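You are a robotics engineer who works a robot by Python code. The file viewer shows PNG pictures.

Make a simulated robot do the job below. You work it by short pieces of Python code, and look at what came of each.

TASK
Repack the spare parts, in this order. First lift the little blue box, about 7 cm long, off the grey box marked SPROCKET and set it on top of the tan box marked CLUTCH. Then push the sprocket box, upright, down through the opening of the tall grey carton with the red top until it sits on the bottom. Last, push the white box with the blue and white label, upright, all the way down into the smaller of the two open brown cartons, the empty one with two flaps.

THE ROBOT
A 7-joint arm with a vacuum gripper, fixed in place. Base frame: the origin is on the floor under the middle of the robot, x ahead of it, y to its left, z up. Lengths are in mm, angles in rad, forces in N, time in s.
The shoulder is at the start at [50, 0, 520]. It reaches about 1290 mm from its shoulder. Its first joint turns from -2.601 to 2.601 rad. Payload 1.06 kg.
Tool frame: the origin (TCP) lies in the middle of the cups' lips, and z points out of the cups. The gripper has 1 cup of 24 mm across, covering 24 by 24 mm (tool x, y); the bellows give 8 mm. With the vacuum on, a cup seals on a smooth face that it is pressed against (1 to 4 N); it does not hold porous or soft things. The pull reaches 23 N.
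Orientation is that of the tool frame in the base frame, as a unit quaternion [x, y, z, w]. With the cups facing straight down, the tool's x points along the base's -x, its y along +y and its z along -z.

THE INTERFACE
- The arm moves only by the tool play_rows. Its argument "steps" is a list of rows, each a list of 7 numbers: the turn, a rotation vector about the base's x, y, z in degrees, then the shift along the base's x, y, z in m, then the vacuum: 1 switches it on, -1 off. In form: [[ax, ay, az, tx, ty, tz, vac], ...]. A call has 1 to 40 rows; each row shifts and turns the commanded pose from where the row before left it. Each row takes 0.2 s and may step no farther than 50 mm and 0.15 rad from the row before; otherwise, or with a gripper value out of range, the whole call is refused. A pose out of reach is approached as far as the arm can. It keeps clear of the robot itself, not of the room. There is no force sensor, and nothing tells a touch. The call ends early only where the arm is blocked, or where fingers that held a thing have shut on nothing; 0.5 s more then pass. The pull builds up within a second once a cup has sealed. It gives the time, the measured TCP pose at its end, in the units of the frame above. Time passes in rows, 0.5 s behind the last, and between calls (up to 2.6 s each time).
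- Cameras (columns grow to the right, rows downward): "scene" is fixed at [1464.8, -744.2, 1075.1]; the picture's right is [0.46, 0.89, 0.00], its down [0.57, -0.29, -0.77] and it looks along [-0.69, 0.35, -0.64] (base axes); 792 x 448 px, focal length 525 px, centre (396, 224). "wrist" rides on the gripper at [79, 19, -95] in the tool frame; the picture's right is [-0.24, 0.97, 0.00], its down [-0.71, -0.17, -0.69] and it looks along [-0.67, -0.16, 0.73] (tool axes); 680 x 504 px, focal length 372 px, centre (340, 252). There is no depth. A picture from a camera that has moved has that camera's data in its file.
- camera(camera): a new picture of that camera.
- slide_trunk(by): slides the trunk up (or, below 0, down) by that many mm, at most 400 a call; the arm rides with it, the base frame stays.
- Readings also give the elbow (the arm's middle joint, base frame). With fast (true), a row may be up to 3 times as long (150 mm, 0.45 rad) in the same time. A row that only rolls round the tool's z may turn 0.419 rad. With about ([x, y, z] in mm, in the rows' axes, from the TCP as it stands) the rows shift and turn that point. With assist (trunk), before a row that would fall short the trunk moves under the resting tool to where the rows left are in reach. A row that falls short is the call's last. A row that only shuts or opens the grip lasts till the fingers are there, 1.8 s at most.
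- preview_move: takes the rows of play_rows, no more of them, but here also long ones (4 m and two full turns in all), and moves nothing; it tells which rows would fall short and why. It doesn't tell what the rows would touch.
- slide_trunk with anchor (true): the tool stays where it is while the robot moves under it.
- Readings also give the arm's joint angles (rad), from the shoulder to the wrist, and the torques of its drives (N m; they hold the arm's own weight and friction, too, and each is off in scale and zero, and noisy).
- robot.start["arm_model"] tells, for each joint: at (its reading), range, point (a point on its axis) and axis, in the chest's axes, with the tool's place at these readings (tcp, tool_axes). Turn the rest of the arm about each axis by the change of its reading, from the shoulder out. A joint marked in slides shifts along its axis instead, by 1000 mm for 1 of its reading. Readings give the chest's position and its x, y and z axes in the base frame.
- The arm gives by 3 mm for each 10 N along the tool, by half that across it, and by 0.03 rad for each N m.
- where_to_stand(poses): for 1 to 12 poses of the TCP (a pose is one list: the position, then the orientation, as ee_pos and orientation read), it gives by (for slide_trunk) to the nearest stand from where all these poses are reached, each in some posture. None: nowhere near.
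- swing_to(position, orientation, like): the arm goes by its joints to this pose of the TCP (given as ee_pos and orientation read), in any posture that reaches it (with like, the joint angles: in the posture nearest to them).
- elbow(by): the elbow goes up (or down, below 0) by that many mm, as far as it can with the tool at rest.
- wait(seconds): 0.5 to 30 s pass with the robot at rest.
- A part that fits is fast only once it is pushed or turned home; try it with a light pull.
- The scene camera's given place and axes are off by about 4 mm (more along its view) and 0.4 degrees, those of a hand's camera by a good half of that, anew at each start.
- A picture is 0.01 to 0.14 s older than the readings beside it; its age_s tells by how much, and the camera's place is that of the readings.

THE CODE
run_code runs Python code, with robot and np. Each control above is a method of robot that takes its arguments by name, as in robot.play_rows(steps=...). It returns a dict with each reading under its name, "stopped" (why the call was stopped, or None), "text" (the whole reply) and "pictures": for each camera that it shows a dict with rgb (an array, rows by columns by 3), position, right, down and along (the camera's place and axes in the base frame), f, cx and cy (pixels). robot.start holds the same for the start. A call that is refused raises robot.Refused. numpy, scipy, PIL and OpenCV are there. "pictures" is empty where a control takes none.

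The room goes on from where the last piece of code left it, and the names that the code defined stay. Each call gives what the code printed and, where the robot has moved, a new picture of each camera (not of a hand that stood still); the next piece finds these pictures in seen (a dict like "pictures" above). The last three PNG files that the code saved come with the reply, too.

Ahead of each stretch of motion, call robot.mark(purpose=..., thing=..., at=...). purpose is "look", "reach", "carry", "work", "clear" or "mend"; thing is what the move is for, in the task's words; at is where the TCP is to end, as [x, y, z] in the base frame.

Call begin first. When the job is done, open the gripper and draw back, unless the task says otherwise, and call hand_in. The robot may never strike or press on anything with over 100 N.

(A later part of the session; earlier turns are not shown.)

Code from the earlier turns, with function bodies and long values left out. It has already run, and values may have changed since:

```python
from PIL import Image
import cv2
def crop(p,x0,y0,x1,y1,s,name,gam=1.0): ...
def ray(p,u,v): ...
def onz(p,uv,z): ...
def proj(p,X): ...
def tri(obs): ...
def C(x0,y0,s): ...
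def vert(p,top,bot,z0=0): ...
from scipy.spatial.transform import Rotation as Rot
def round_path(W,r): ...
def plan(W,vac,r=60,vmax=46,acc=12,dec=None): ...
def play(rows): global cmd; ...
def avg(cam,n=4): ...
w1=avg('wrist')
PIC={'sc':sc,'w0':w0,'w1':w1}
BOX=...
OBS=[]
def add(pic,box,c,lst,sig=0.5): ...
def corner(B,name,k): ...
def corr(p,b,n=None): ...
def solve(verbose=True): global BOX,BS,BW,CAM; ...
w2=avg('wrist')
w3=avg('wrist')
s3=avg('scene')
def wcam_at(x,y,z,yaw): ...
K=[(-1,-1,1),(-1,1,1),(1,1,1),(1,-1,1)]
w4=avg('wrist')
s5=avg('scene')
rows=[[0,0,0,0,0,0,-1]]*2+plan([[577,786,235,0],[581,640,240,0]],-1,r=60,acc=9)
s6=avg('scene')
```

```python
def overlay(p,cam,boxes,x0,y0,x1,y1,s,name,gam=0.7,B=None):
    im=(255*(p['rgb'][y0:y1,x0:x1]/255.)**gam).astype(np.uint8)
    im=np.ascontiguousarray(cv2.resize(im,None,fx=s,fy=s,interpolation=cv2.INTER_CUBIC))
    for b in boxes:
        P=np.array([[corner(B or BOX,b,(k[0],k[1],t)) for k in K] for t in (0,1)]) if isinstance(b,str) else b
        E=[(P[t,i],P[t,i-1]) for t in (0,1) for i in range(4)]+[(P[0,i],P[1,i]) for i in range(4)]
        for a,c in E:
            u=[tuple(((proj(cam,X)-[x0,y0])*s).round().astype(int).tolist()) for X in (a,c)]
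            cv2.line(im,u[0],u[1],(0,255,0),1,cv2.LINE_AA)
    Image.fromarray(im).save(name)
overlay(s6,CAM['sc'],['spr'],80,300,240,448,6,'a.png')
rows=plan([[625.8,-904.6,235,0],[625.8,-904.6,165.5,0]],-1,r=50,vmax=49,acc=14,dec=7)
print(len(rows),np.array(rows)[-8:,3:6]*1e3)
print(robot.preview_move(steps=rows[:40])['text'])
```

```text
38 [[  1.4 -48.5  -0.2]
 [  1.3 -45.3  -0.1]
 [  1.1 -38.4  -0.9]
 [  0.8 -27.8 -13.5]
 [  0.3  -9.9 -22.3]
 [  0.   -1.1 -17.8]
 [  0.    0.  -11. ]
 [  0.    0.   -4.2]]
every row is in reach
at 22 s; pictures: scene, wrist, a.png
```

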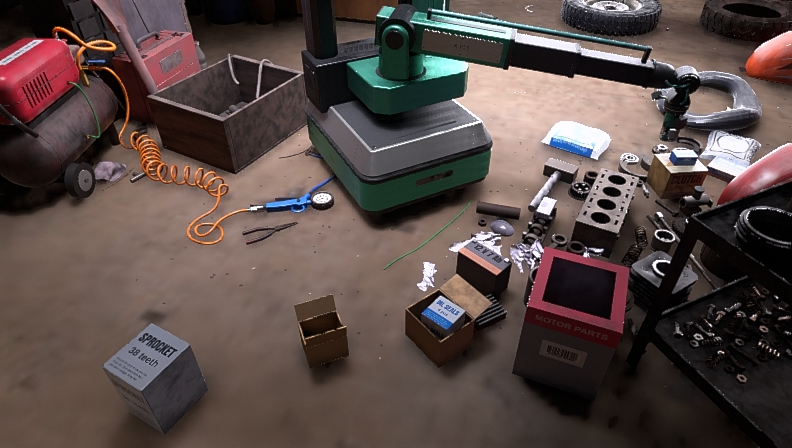

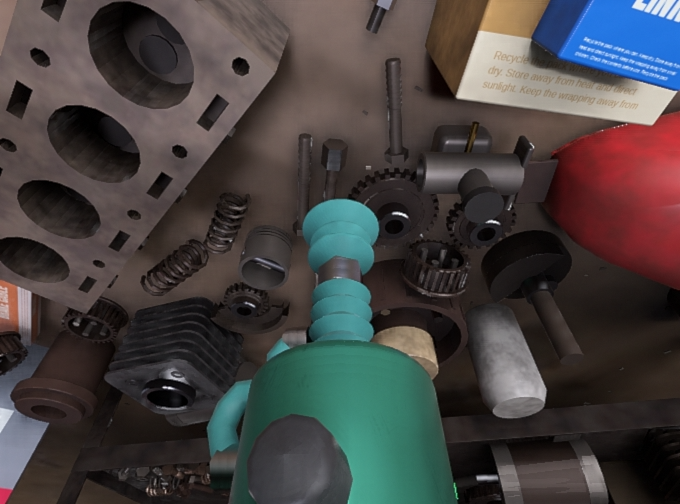

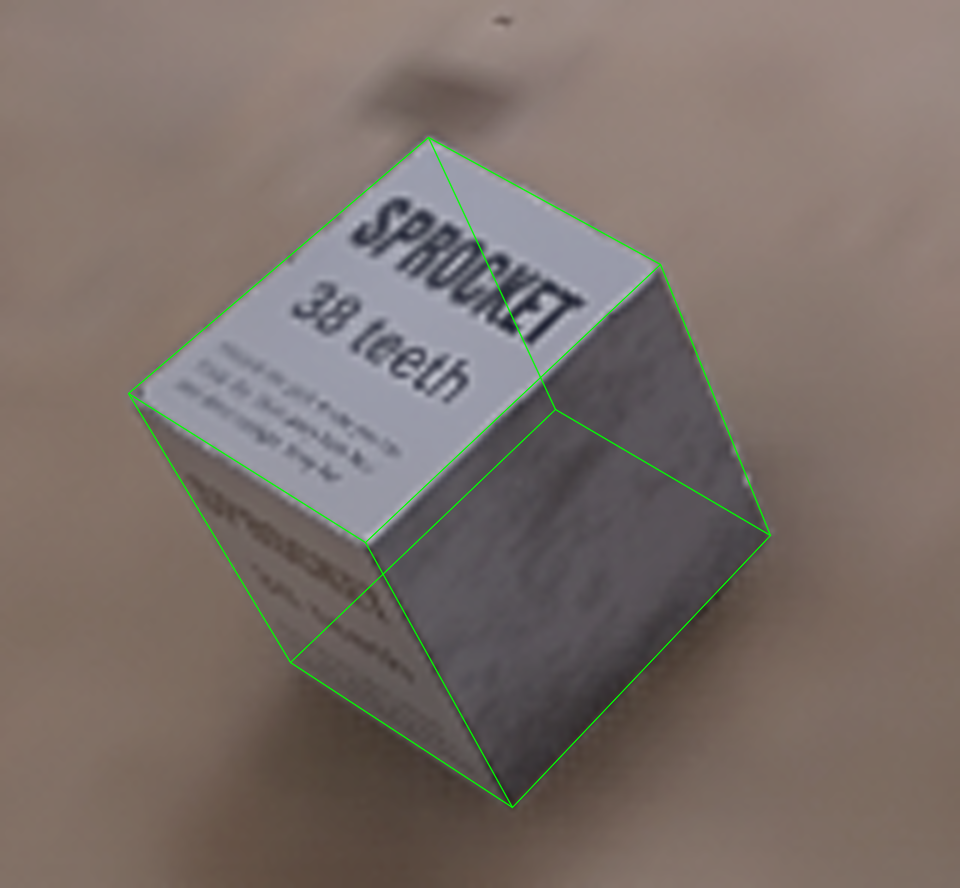

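```python
robot.mark(purpose='reach',thing='grey box marked SPROCKET',at=[626,-905,165.5])
rows[-1][6]=1
rows+=[[0,0,0,0,0,0,1]]*2
r=play(rows)
w7=avg('wrist');r7=r
overlay(w7,corr(w7,BW),['spr'],0,0,680,504,2,'a.png')
```

```text
40 rows; cmd [ 625.8 -904.6  165.5    0. ] stopped None
t: 29.7
ee_pos: [625.9, -904.8, 166.3]
orientation: [0.0, 1.0, 0.001, 0.0]
joint angles: [1.004, 1.421, 0.297, 0.309, 0.002, -1.424, -1.004]
joint torques: [0.27, 3.36, -1.54, 1.12, -0.1, -0.1, 0.21]
elbow: [572.2, -820.6, 373.1]
joints allow a turn about the tool's z of: [4.014, -1.92]
trunk travel left (down, up): [-15.0, 695.0]
chest position: [-0.5, -0.6, 521.1]
chest axes: [[1.0, 0.0001, 0.0002], [-0.0001, 1.0, -0.0002], [-0.0002, 0.0002, 1.0]]
at 30 s; pictures: scene, wrist, a.png
```

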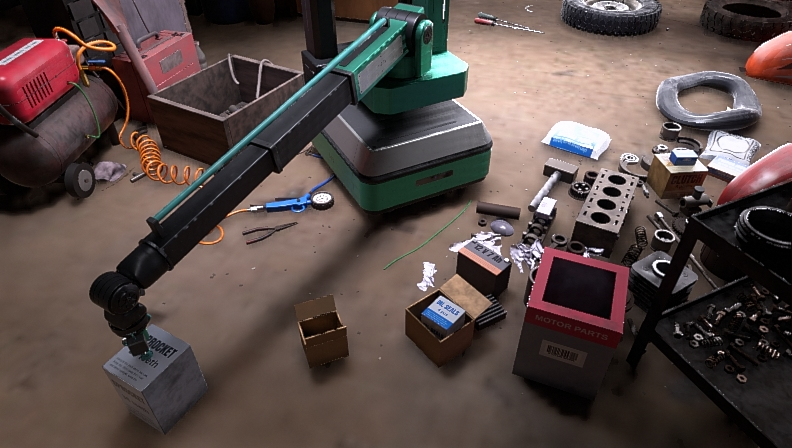

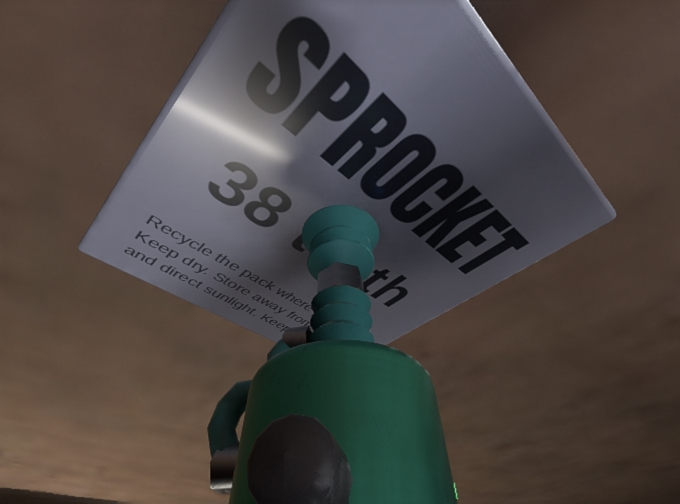

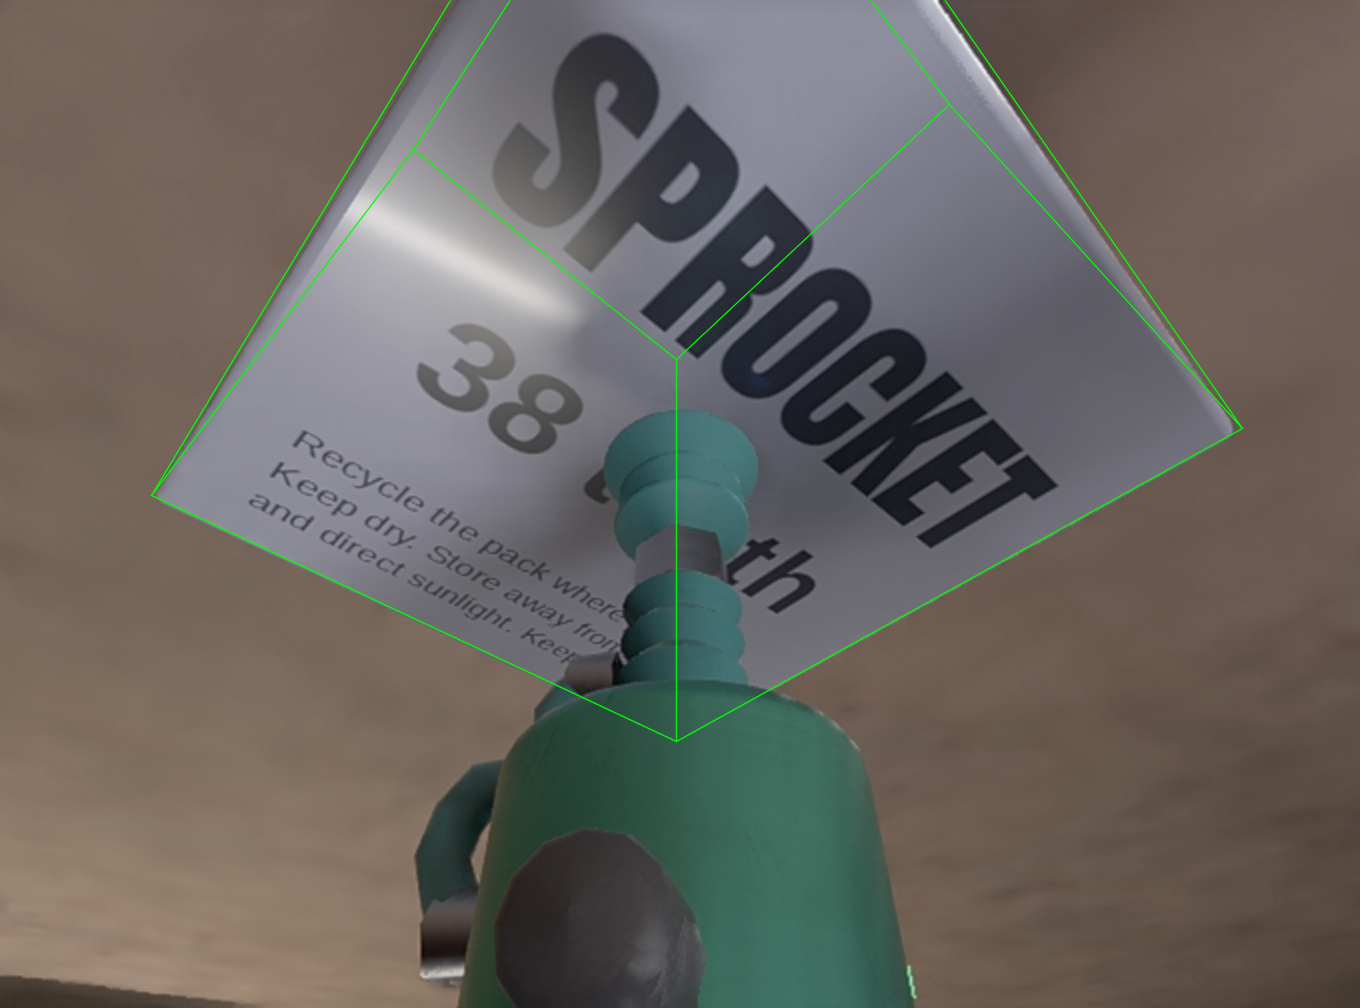

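```python
robot.mark(purpose='carry',thing='sprocket box',at=[940,-25,435])
rows=plan([[625.8,-904.6,235,0]],1,acc=6,dec=8)
r=play(rows)
w8=avg('wrist');s8=avg('scene');r8=r
def held(name,r0,r,dyaw=0,dz=0,h=None):
    P=np.array([[corner(BOX,name,(k[0],k[1],t)) for k in K] for t in (0,1)])
    if h: P[0,:,2]=P[1,:,2]-h
    R=Rot.from_euler('z',dyaw,degrees=True).as_matrix()
    return (P-r0['ee_pos'])@R.T+r['ee_pos']+[0,0,dz]
overlay(s8,CAM['sc'],[held('spr',r7,r8,0,-3)],60,270,220,430,6,'a.png')
```

```text
7 rows; cmd [ 625.8 -904.6  235.     0. ] stopped None
t: 32.1
ee_pos: [628.2, -904.1, 234.2]
orientation: [0.0, 1.0, 0.001, 0.0]
joint angles: [1.004, 1.485, 0.293, 0.304, 0.002, -1.487, -1.004]
joint torques: [-0.81, 13.24, -1.7, 0.2, -0.01, -0.01, 0.19]
elbow: [573.0, -820.3, 437.3]
joints allow a turn about the tool's z of: [4.014, -1.92]
trunk travel left (down, up): [-15.0, 695.0]
chest position: [-0.2, -1.0, 521.0]
chest axes: [[1.0, 0.0, -0.0004], [0.0, 1.0, 0.0007], [0.0004, -0.0007, 1.0]]
at 32 s; pictures: scene, wrist, a.png
```

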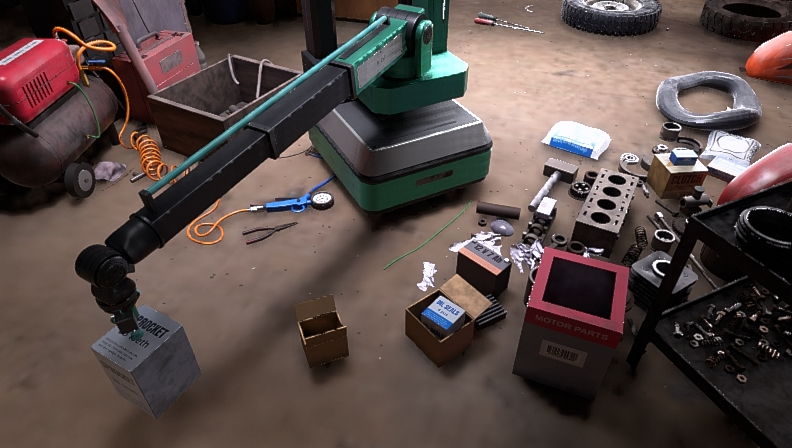

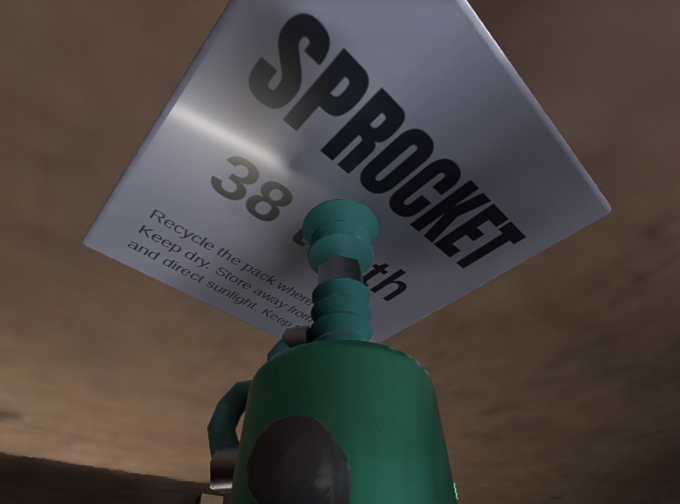

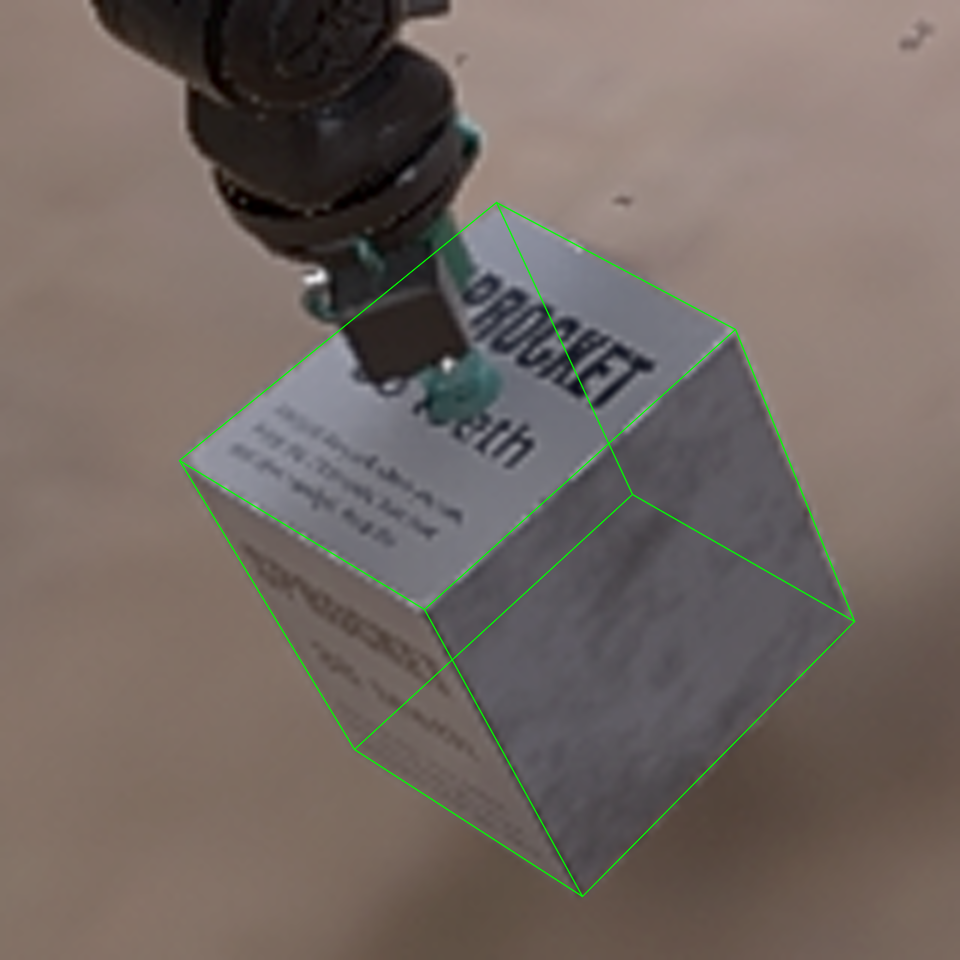

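```python
rows=plan([[665,-795,425,0.8],[939.9,-25.3,455,6.6],[939.9,-25.3,428,6.6]],1,r=[120,22],vmax=44,acc=7,dec=5)
print(robot.preview_move(steps=rows)['text'])
r=play(rows)
w9=avg('wrist');s9=avg('scene');r9=r
H=held('spr',r7,r9,6.6,-3)
overlay(s9,CAM['sc'],[H,'hole'],500,150,680,350,5,'a.png')
overlay(w9,corr(w9,BW),[H,'hole','tall'],0,0,680,504,2,'b.png')
```

```text
every row is in reach
32 rows; cmd [939.9 -25.3 428.    6.6] stopped None
t: 38.9
ee_pos: [940.5, -25.1, 428.3]
orientation: [-0.057, 0.998, -0.001, -0.001]
joint angles: [0.028, 1.684, 0.204, 0.213, -0.002, -1.686, -0.141]
joint torques: [-1.36, 10.96, 3.24, 2.98, -0.01, -0.04, 0.25]
elbow: [838.6, -19.8, 612.3]
joints allow a turn about the tool's z of: [3.142, -2.793]
trunk travel left (down, up): [-15.0, 695.0]
chest position: [-0.1, -0.7, 521.0]
chest axes: [[1.0, 0.0, -0.0007], [0.0, 1.0, 0.0], [0.0007, 0.0, 1.0]]
at 39 s; pictures: scene, wrist, a.png, b.png
```

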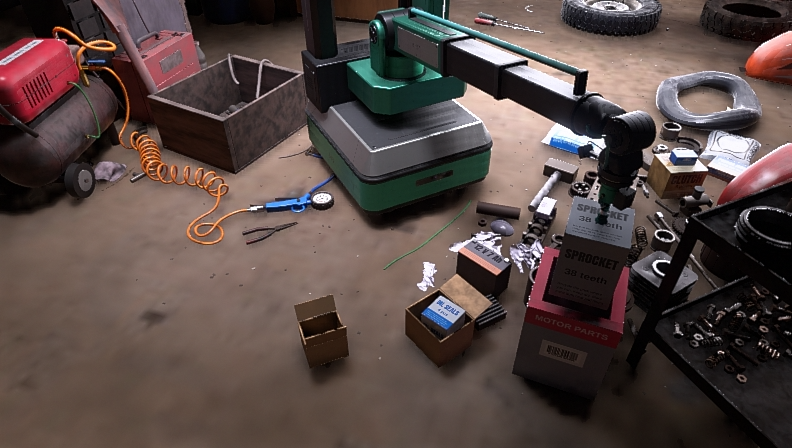

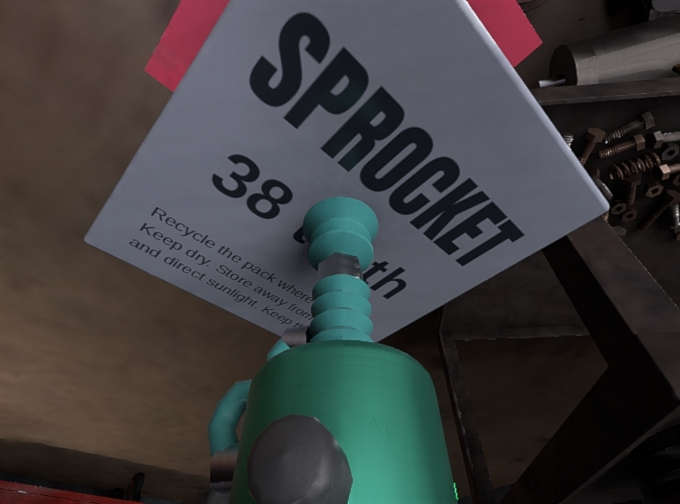

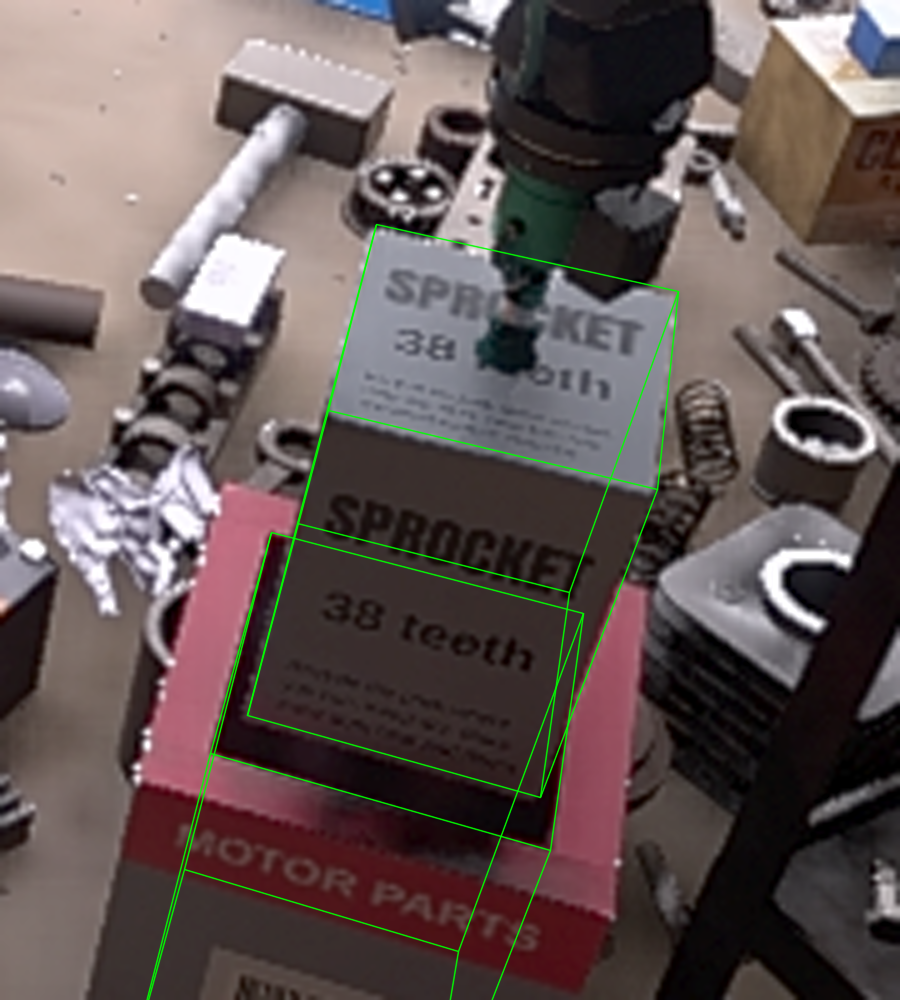

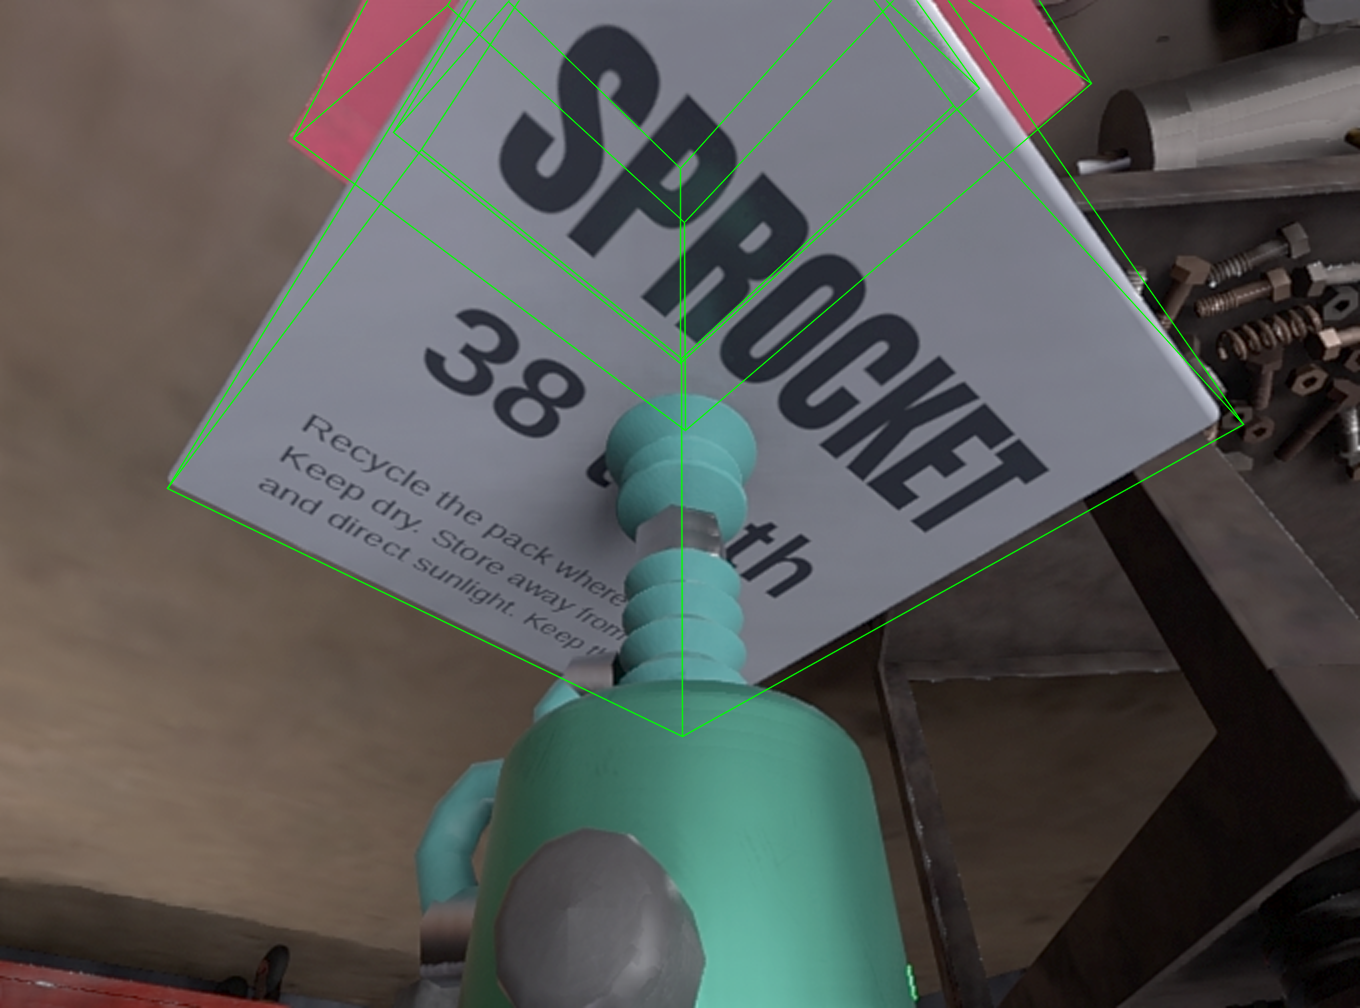

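```python
robot.mark(purpose='work',thing='sprocket box',at=[940,-25,170])
dz=[4,9,12,16,20,22,22,22,20,17,14,12,10,10,9,8,7,6,5,4,3,2,2,1.5]
print(sum(dz))
rows=[[0,0,0,0,(-0.0005 if i<2 else 0),-d/1e3,1] for i,d in enumerate(dz)]
r=play(rows)
w10=avg('wrist');s10=avg('scene');r10=r
overlay(s10,CAM['sc'],['tall'],490,190,670,410,5,'a.png')
```

```text
257.5
24 rows; cmd [939.9 -26.3 170.5   6.6] stopped None
t: 44.0
ee_pos: [941.6, -25.4, 172.7]
orientation: [-0.057, 0.998, 0.0, -0.002]
joint angles: [0.03, 1.4, 0.209, 0.216, 0.0, -1.403, -0.143]
joint torques: [-2.75, 6.76, -1.91, 2.84, 0.43, 0.15, 0.26]
elbow: [843.0, -24.2, 383.7]
joints allow a turn about the tool's z of: [3.142, -2.793]
trunk travel left (down, up): [-15.0, 695.0]
chest position: [-0.3, -0.7, 521.2]
chest axes: [[1.0, -0.0004, -0.0002], [0.0004, 1.0, 0.0], [0.0002, 0.0, 1.0]]
at 44 s; pictures: scene, wrist, a.png
```

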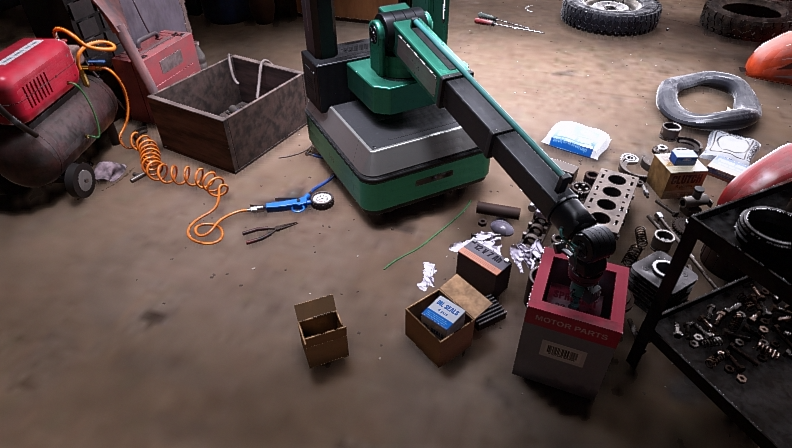

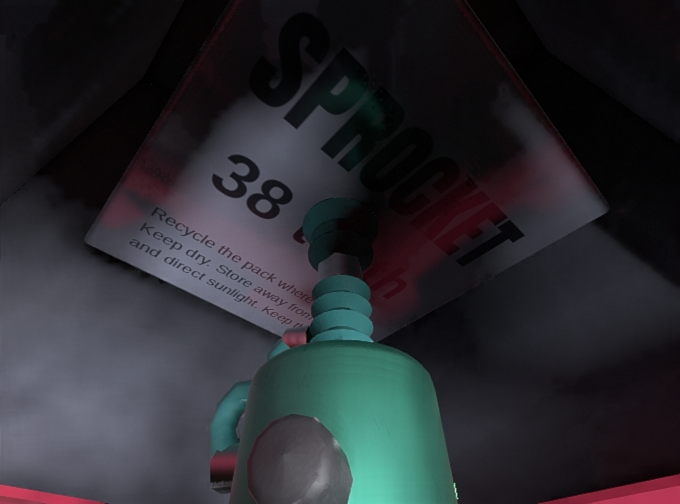

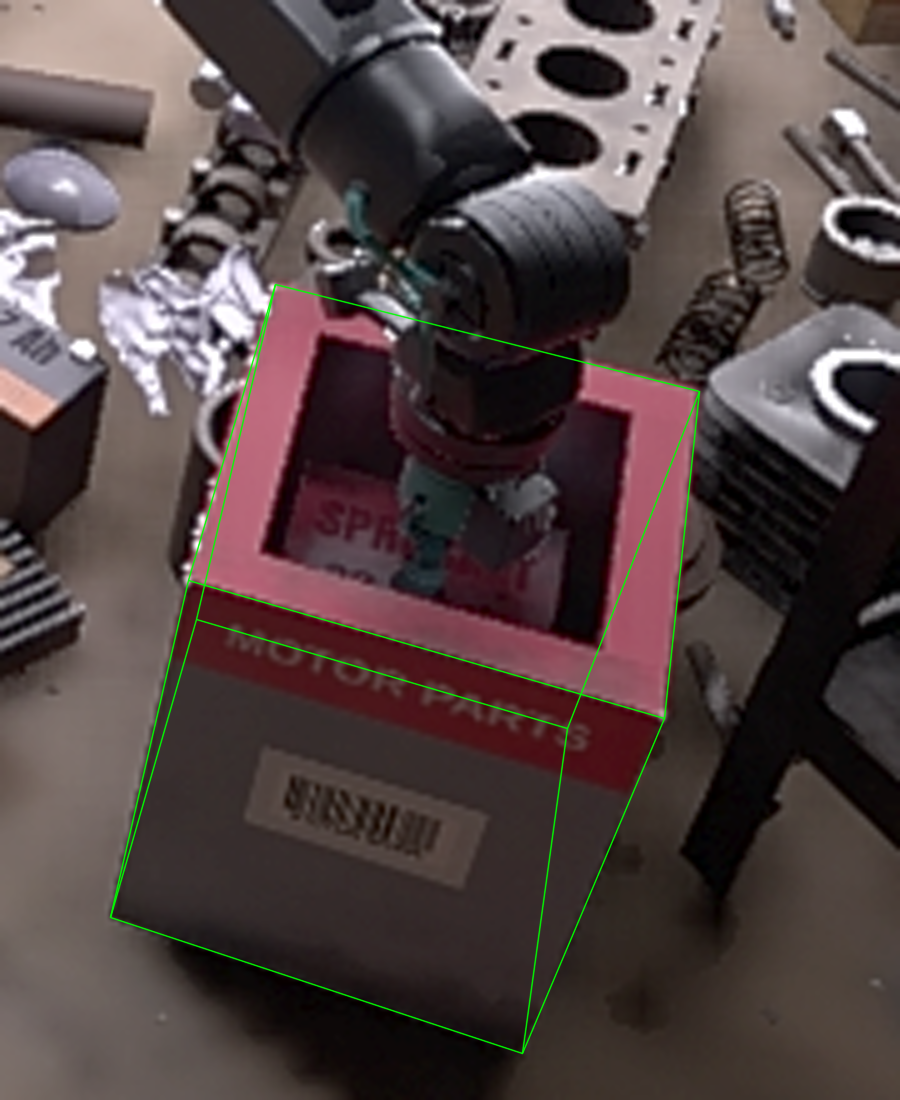

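```python
def rectify(p,cam,c,yaw,z,half,s,name=None,gam=0.7,grid=True):
    n=int(2*half*s);g=(np.arange(n)+0.5)/s-half
    X,Y=np.meshgrid(g,-g);a=np.radians(yaw)
    P=np.stack([c[0]+X*np.cos(a)-Y*np.sin(a),c[1]+X*np.sin(a)+Y*np.cos(a),np.full_like(X,z)],-1)
    uv=(proj(cam,P)-0.5).astype(np.float32)
    im=cv2.remap(p['rgb'],uv[...,0],uv[...,1],cv2.INTER_CUBIC)
    im=np.ascontiguousarray((255*(im/255.)**gam).astype(np.uint8))
    if grid:
        for x in range(-int(half//10)*10,int(half)+1,10):
            for y in range(-int(half//10)*10,int(half)+1,10):
                cv2.circle(im,(int((x+half)*s),int((half-y)*s)),2 if x==0 or y==0 else 1,(0,255,0),-1)
    if name: Image.fromarray(im).save(name)
    return im
b=BOX['oil'];Image.fromarray(np.hstack([rectify(PIC[k],CAM[k],b[:2],b[2],b[5],60,6) for k in('sc','w0')])).save('a.png')
b=BOX['small'];Image.fromarray(np.hstack([rectify(PIC[k],CAM[k],b[:2],b[2],b[5],60,6) for k in('w3','w0')])).save('b.png')
```

```text
at 44 s; pictures: a.png, b.png
```

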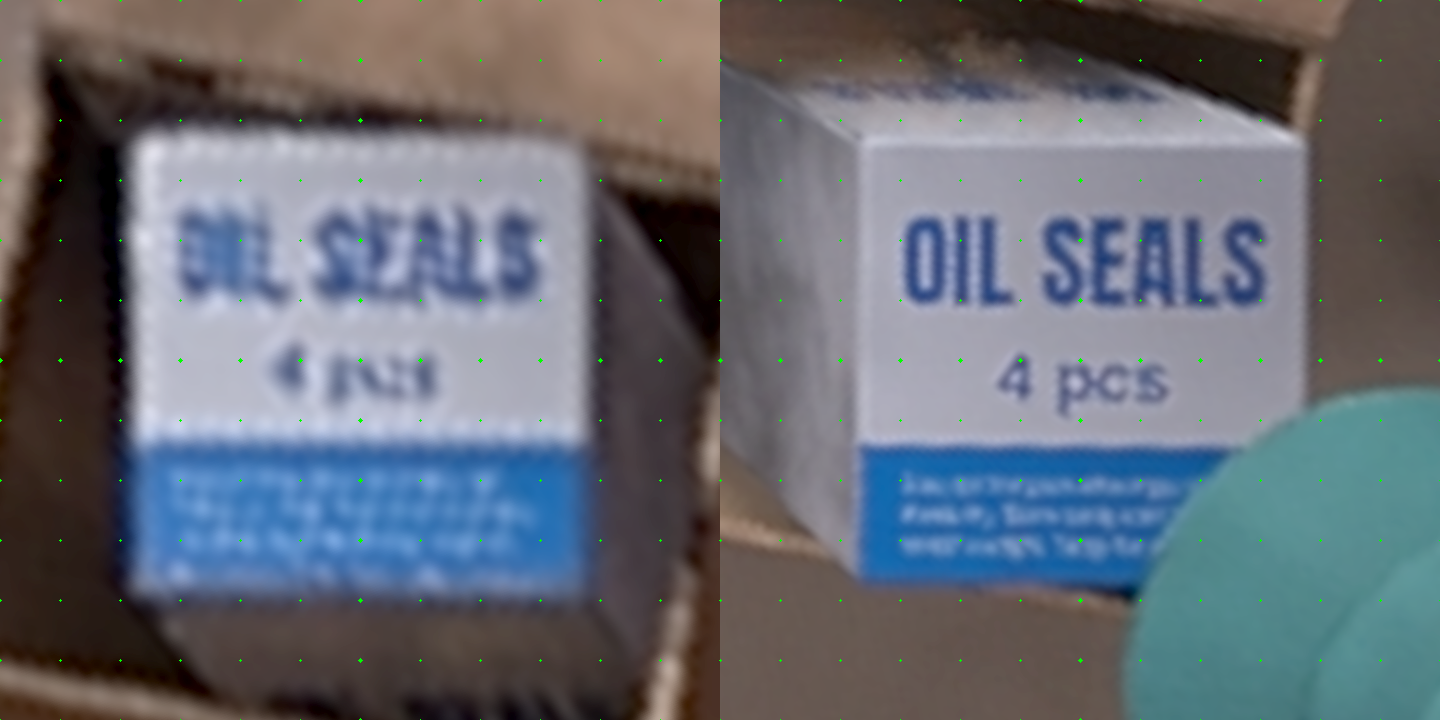

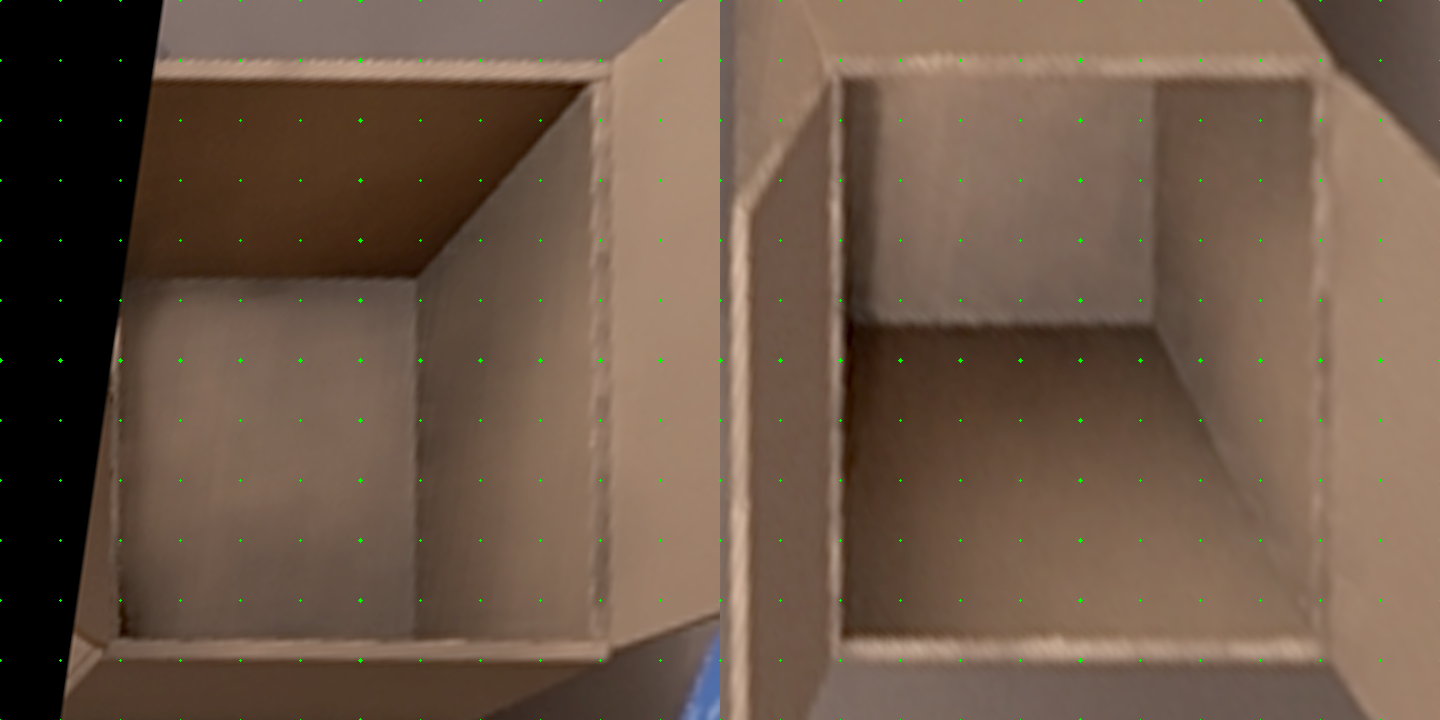

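```python
robot.mark(purpose='clear',thing='sprocket box',at=[940,-26,275])
rows=[[0,0,0,0,0,0,-1]]*2+plan([[939.9,-26.3,275,6.6]],-1,acc=9,dec=16)
r=play(rows)
w11=avg('wrist');s11=avg('scene')
crop(w11,0,0,680,504,2,'a.png',0.5)
```

```text
8 rows; cmd [939.9 -26.3 275.    6.6] stopped None
t: 47.1
ee_pos: [940.7, -25.7, 274.0]
orientation: [-0.057, 0.998, 0.0, -0.002]
joint angles: [0.03, 1.513, 0.202, 0.211, 0.0, -1.515, -0.143]
joint torques: [-0.04, 21.64, -1.35, 0.37, 0.05, 0.08, 0.25]
elbow: [843.3, -25.2, 473.4]
joints allow a turn about the tool's z of: [3.142, -2.793]
trunk travel left (down, up): [-15.0, 695.0]
chest position: [-0.4, -0.7, 521.0]
chest axes: [[1.0, 0.0, 0.0], [0.0, 1.0, 0.0], [0.0, 0.0, 1.0]]
at 47 s; pictures: scene, wrist, a.png
```

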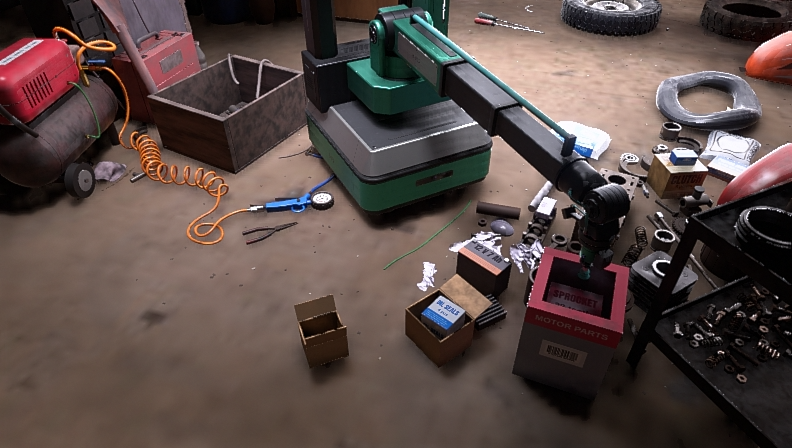

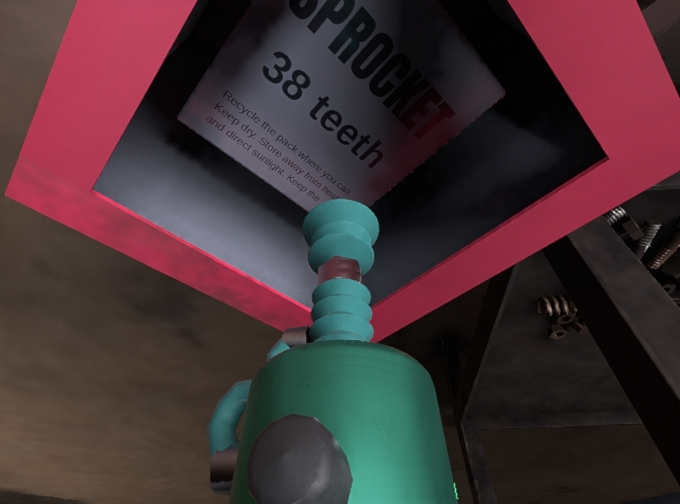

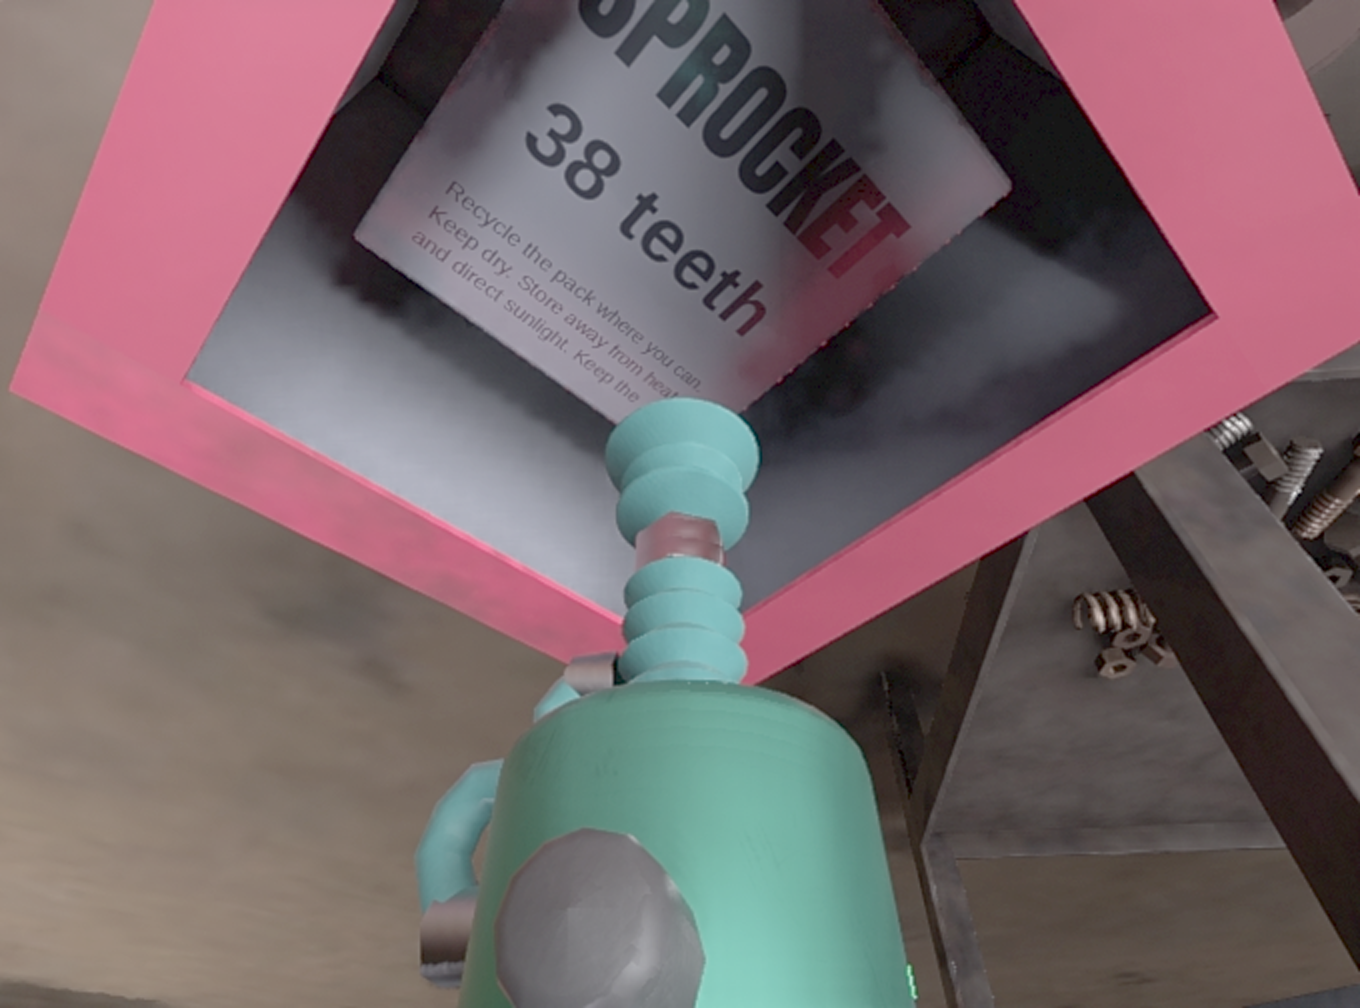

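```python
PIC['w11']=w11;PIC['w9']=w9
add('w11','hole',C(0,0,2),[((-1,-1,1),(181,384)),((1,1,1),(1218,318))],0.7)
add('w11','tall',C(0,0,2),[((-1,-1,1),(9,391))],0.7)
add('w9','tall',C(0,0,2),[((-1,-1,1),(288,138)),((1,1,1),(1086,84))],0.7)
robot.mark(purpose='reach',thing='white box with the blue and white label',at=[783,-271,123])
rows=plan([[782.7,-271,272,-54.3],[782.7,-271,185,-54.3]],-1,r=80,acc=10,dec=8)
r=play(rows)
w12=avg('wrist');s12=avg('scene');r12=r
crop(w12,170,0,520,260,4,'a.png',0.8)
crop(s12,400,230,490,350,8,'b.png',0.6)
```

```text
14 rows; cmd [ 782.7 -271.   185.   -54.3] stopped None
t: 50.3
ee_pos: [784.7, -270.5, 186.3]
orientation: [0.456, 0.89, 0.001, -0.001]
joint angles: [0.353, 1.393, 0.154, 0.161, 0.002, -1.393, 0.592]
joint torques: [-0.87, 18.53, -6.31, -3.74, 0.04, -0.03, 0.22]
elbow: [695.5, -237.0, 396.3]
joints allow a turn about the tool's z of: [2.269, -3.491]
trunk travel left (down, up): [-15.0, 695.0]
chest position: [-0.4, -0.7, 521.1]
chest axes: [[1.0, 0.0, 0.0], [0.0, 1.0, 0.0], [0.0, 0.0, 1.0]]
at 50 s; pictures: scene, wrist, a.png, b.png
```

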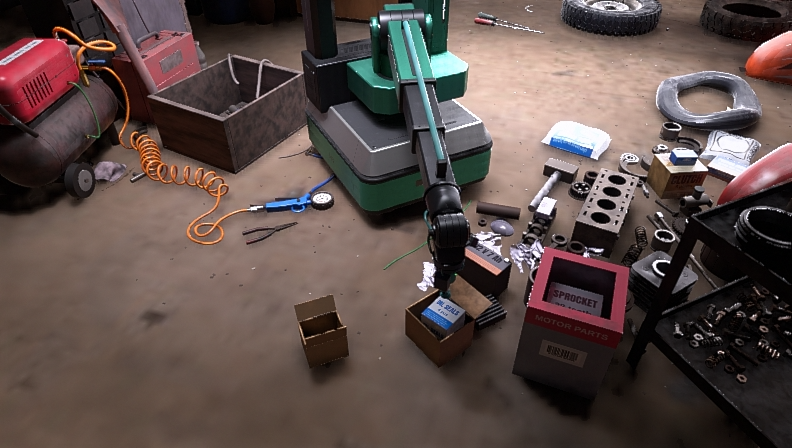

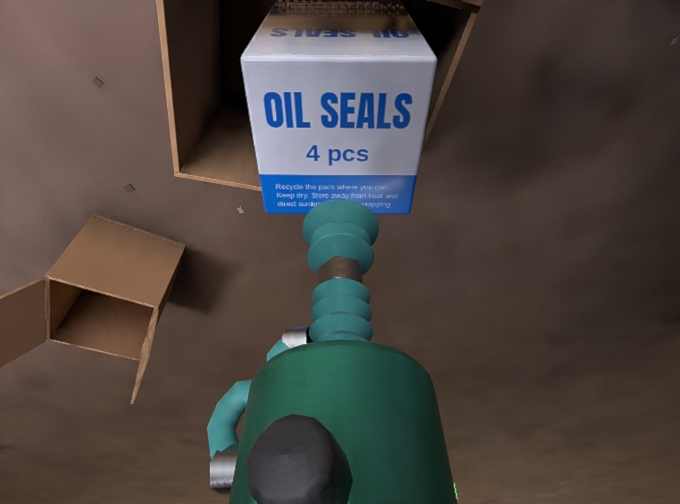

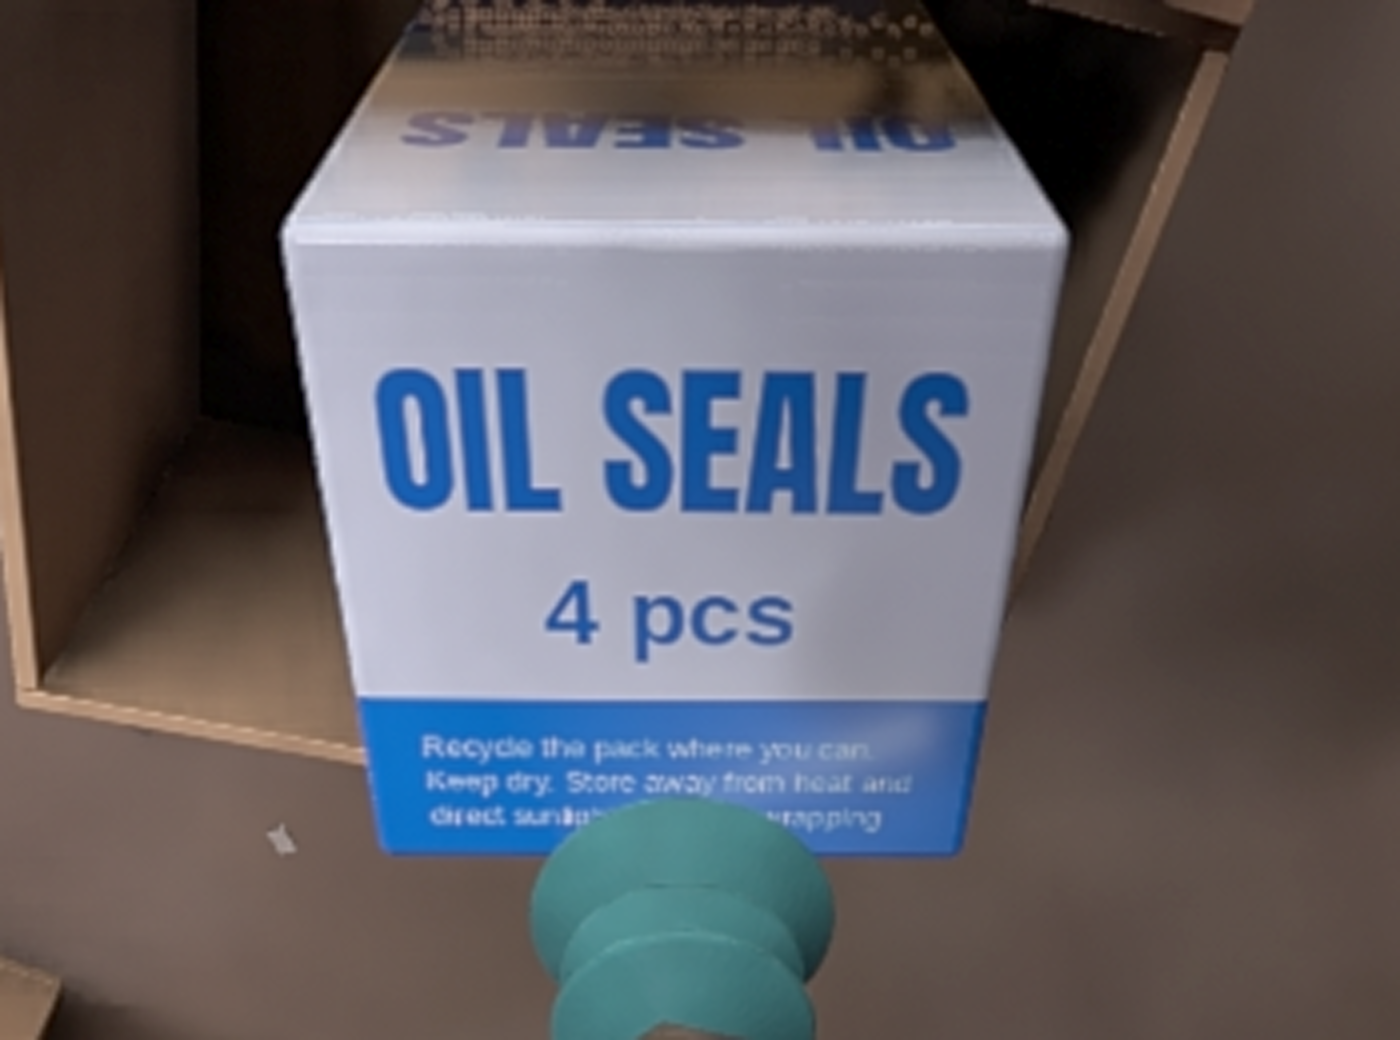

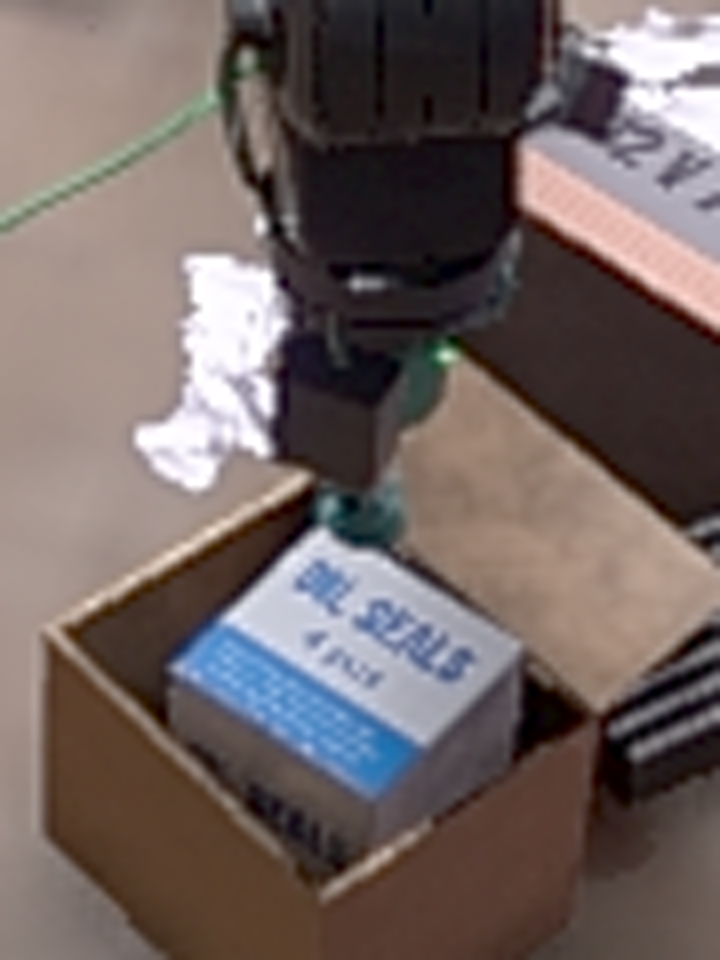

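```python
PIC['w12']=w12
add('w12','oil',C(170,0,4),[((-1,1,1),(277,231)),((1,1,1),(1073,237)),((1,-1,1),(962,857)),((-1,-1,1),(381,856))],0.6)
add('w12','big',C(170,0,4),[((-1,-1,1),(17,705))],0.8)
solve()
overlay(w12,CAM['w12'],['small'],0,200,200,420,6,'a.png')
crop(w12,0,200,200,420,6,'b.png',0.6)
```

```text
scene [ 0.11  0.02  0.36 -0.56 -1.24 -2.63] [0.09 0.07 0.05 1.7  1.93 1.04]
wrist [-0.13  0.08  0.15 -0.48  0.62  3.51] [0.08 0.08 0.06 0.68 0.7  0.65] rms 0.6358863792249223
spr [ 625.8 -904.6   33.4  118.5  128.4  168.8] +- [0.8 0.7 0.1 0.4 0.4 0.6]
blue [ 626.  -904.7  -26.6   43.2   68.7  203.6] +- [0.8 0.7 0.2 0.3 0.3 0.7]
tall [940.9 -25.6  40.  190.3 200.2 240.7] +- [0.8 0.7 0.1 0.6 0.5 0.6]
hole [940.5 -25.9  39.9 138.5 148.6 241.3] +- [0.8 0.7 0.1 0.6 0.5 0.6]
oil [ 783.3 -271.1   21.8   74.2   73.2  126.8] +- [0.7 0.6 0.2 0.4 0.4 0.7]
small [ 658.9 -534.8   -5.6   83.4   99.4   79.6] +- [0.8 0.7 0.2 0.5 0.5 0.7]
big [ 764.9 -269.2   10.2  128.8  108.3   99.6] +- [1.  0.8 0.4 1.3 1.  1. ]
clutch [577.2 786.4 -21.3 113.6 128.3 108.7] +- [1.  0.9 0.2 0.8 0.7 0.8]
  off sc spr (-1, -1, 1) [ 0.2 -1.3]
  off w0 oil (1, 1, 1) [0.  1.3]
at 50 s; pictures: a.png, b.png
```

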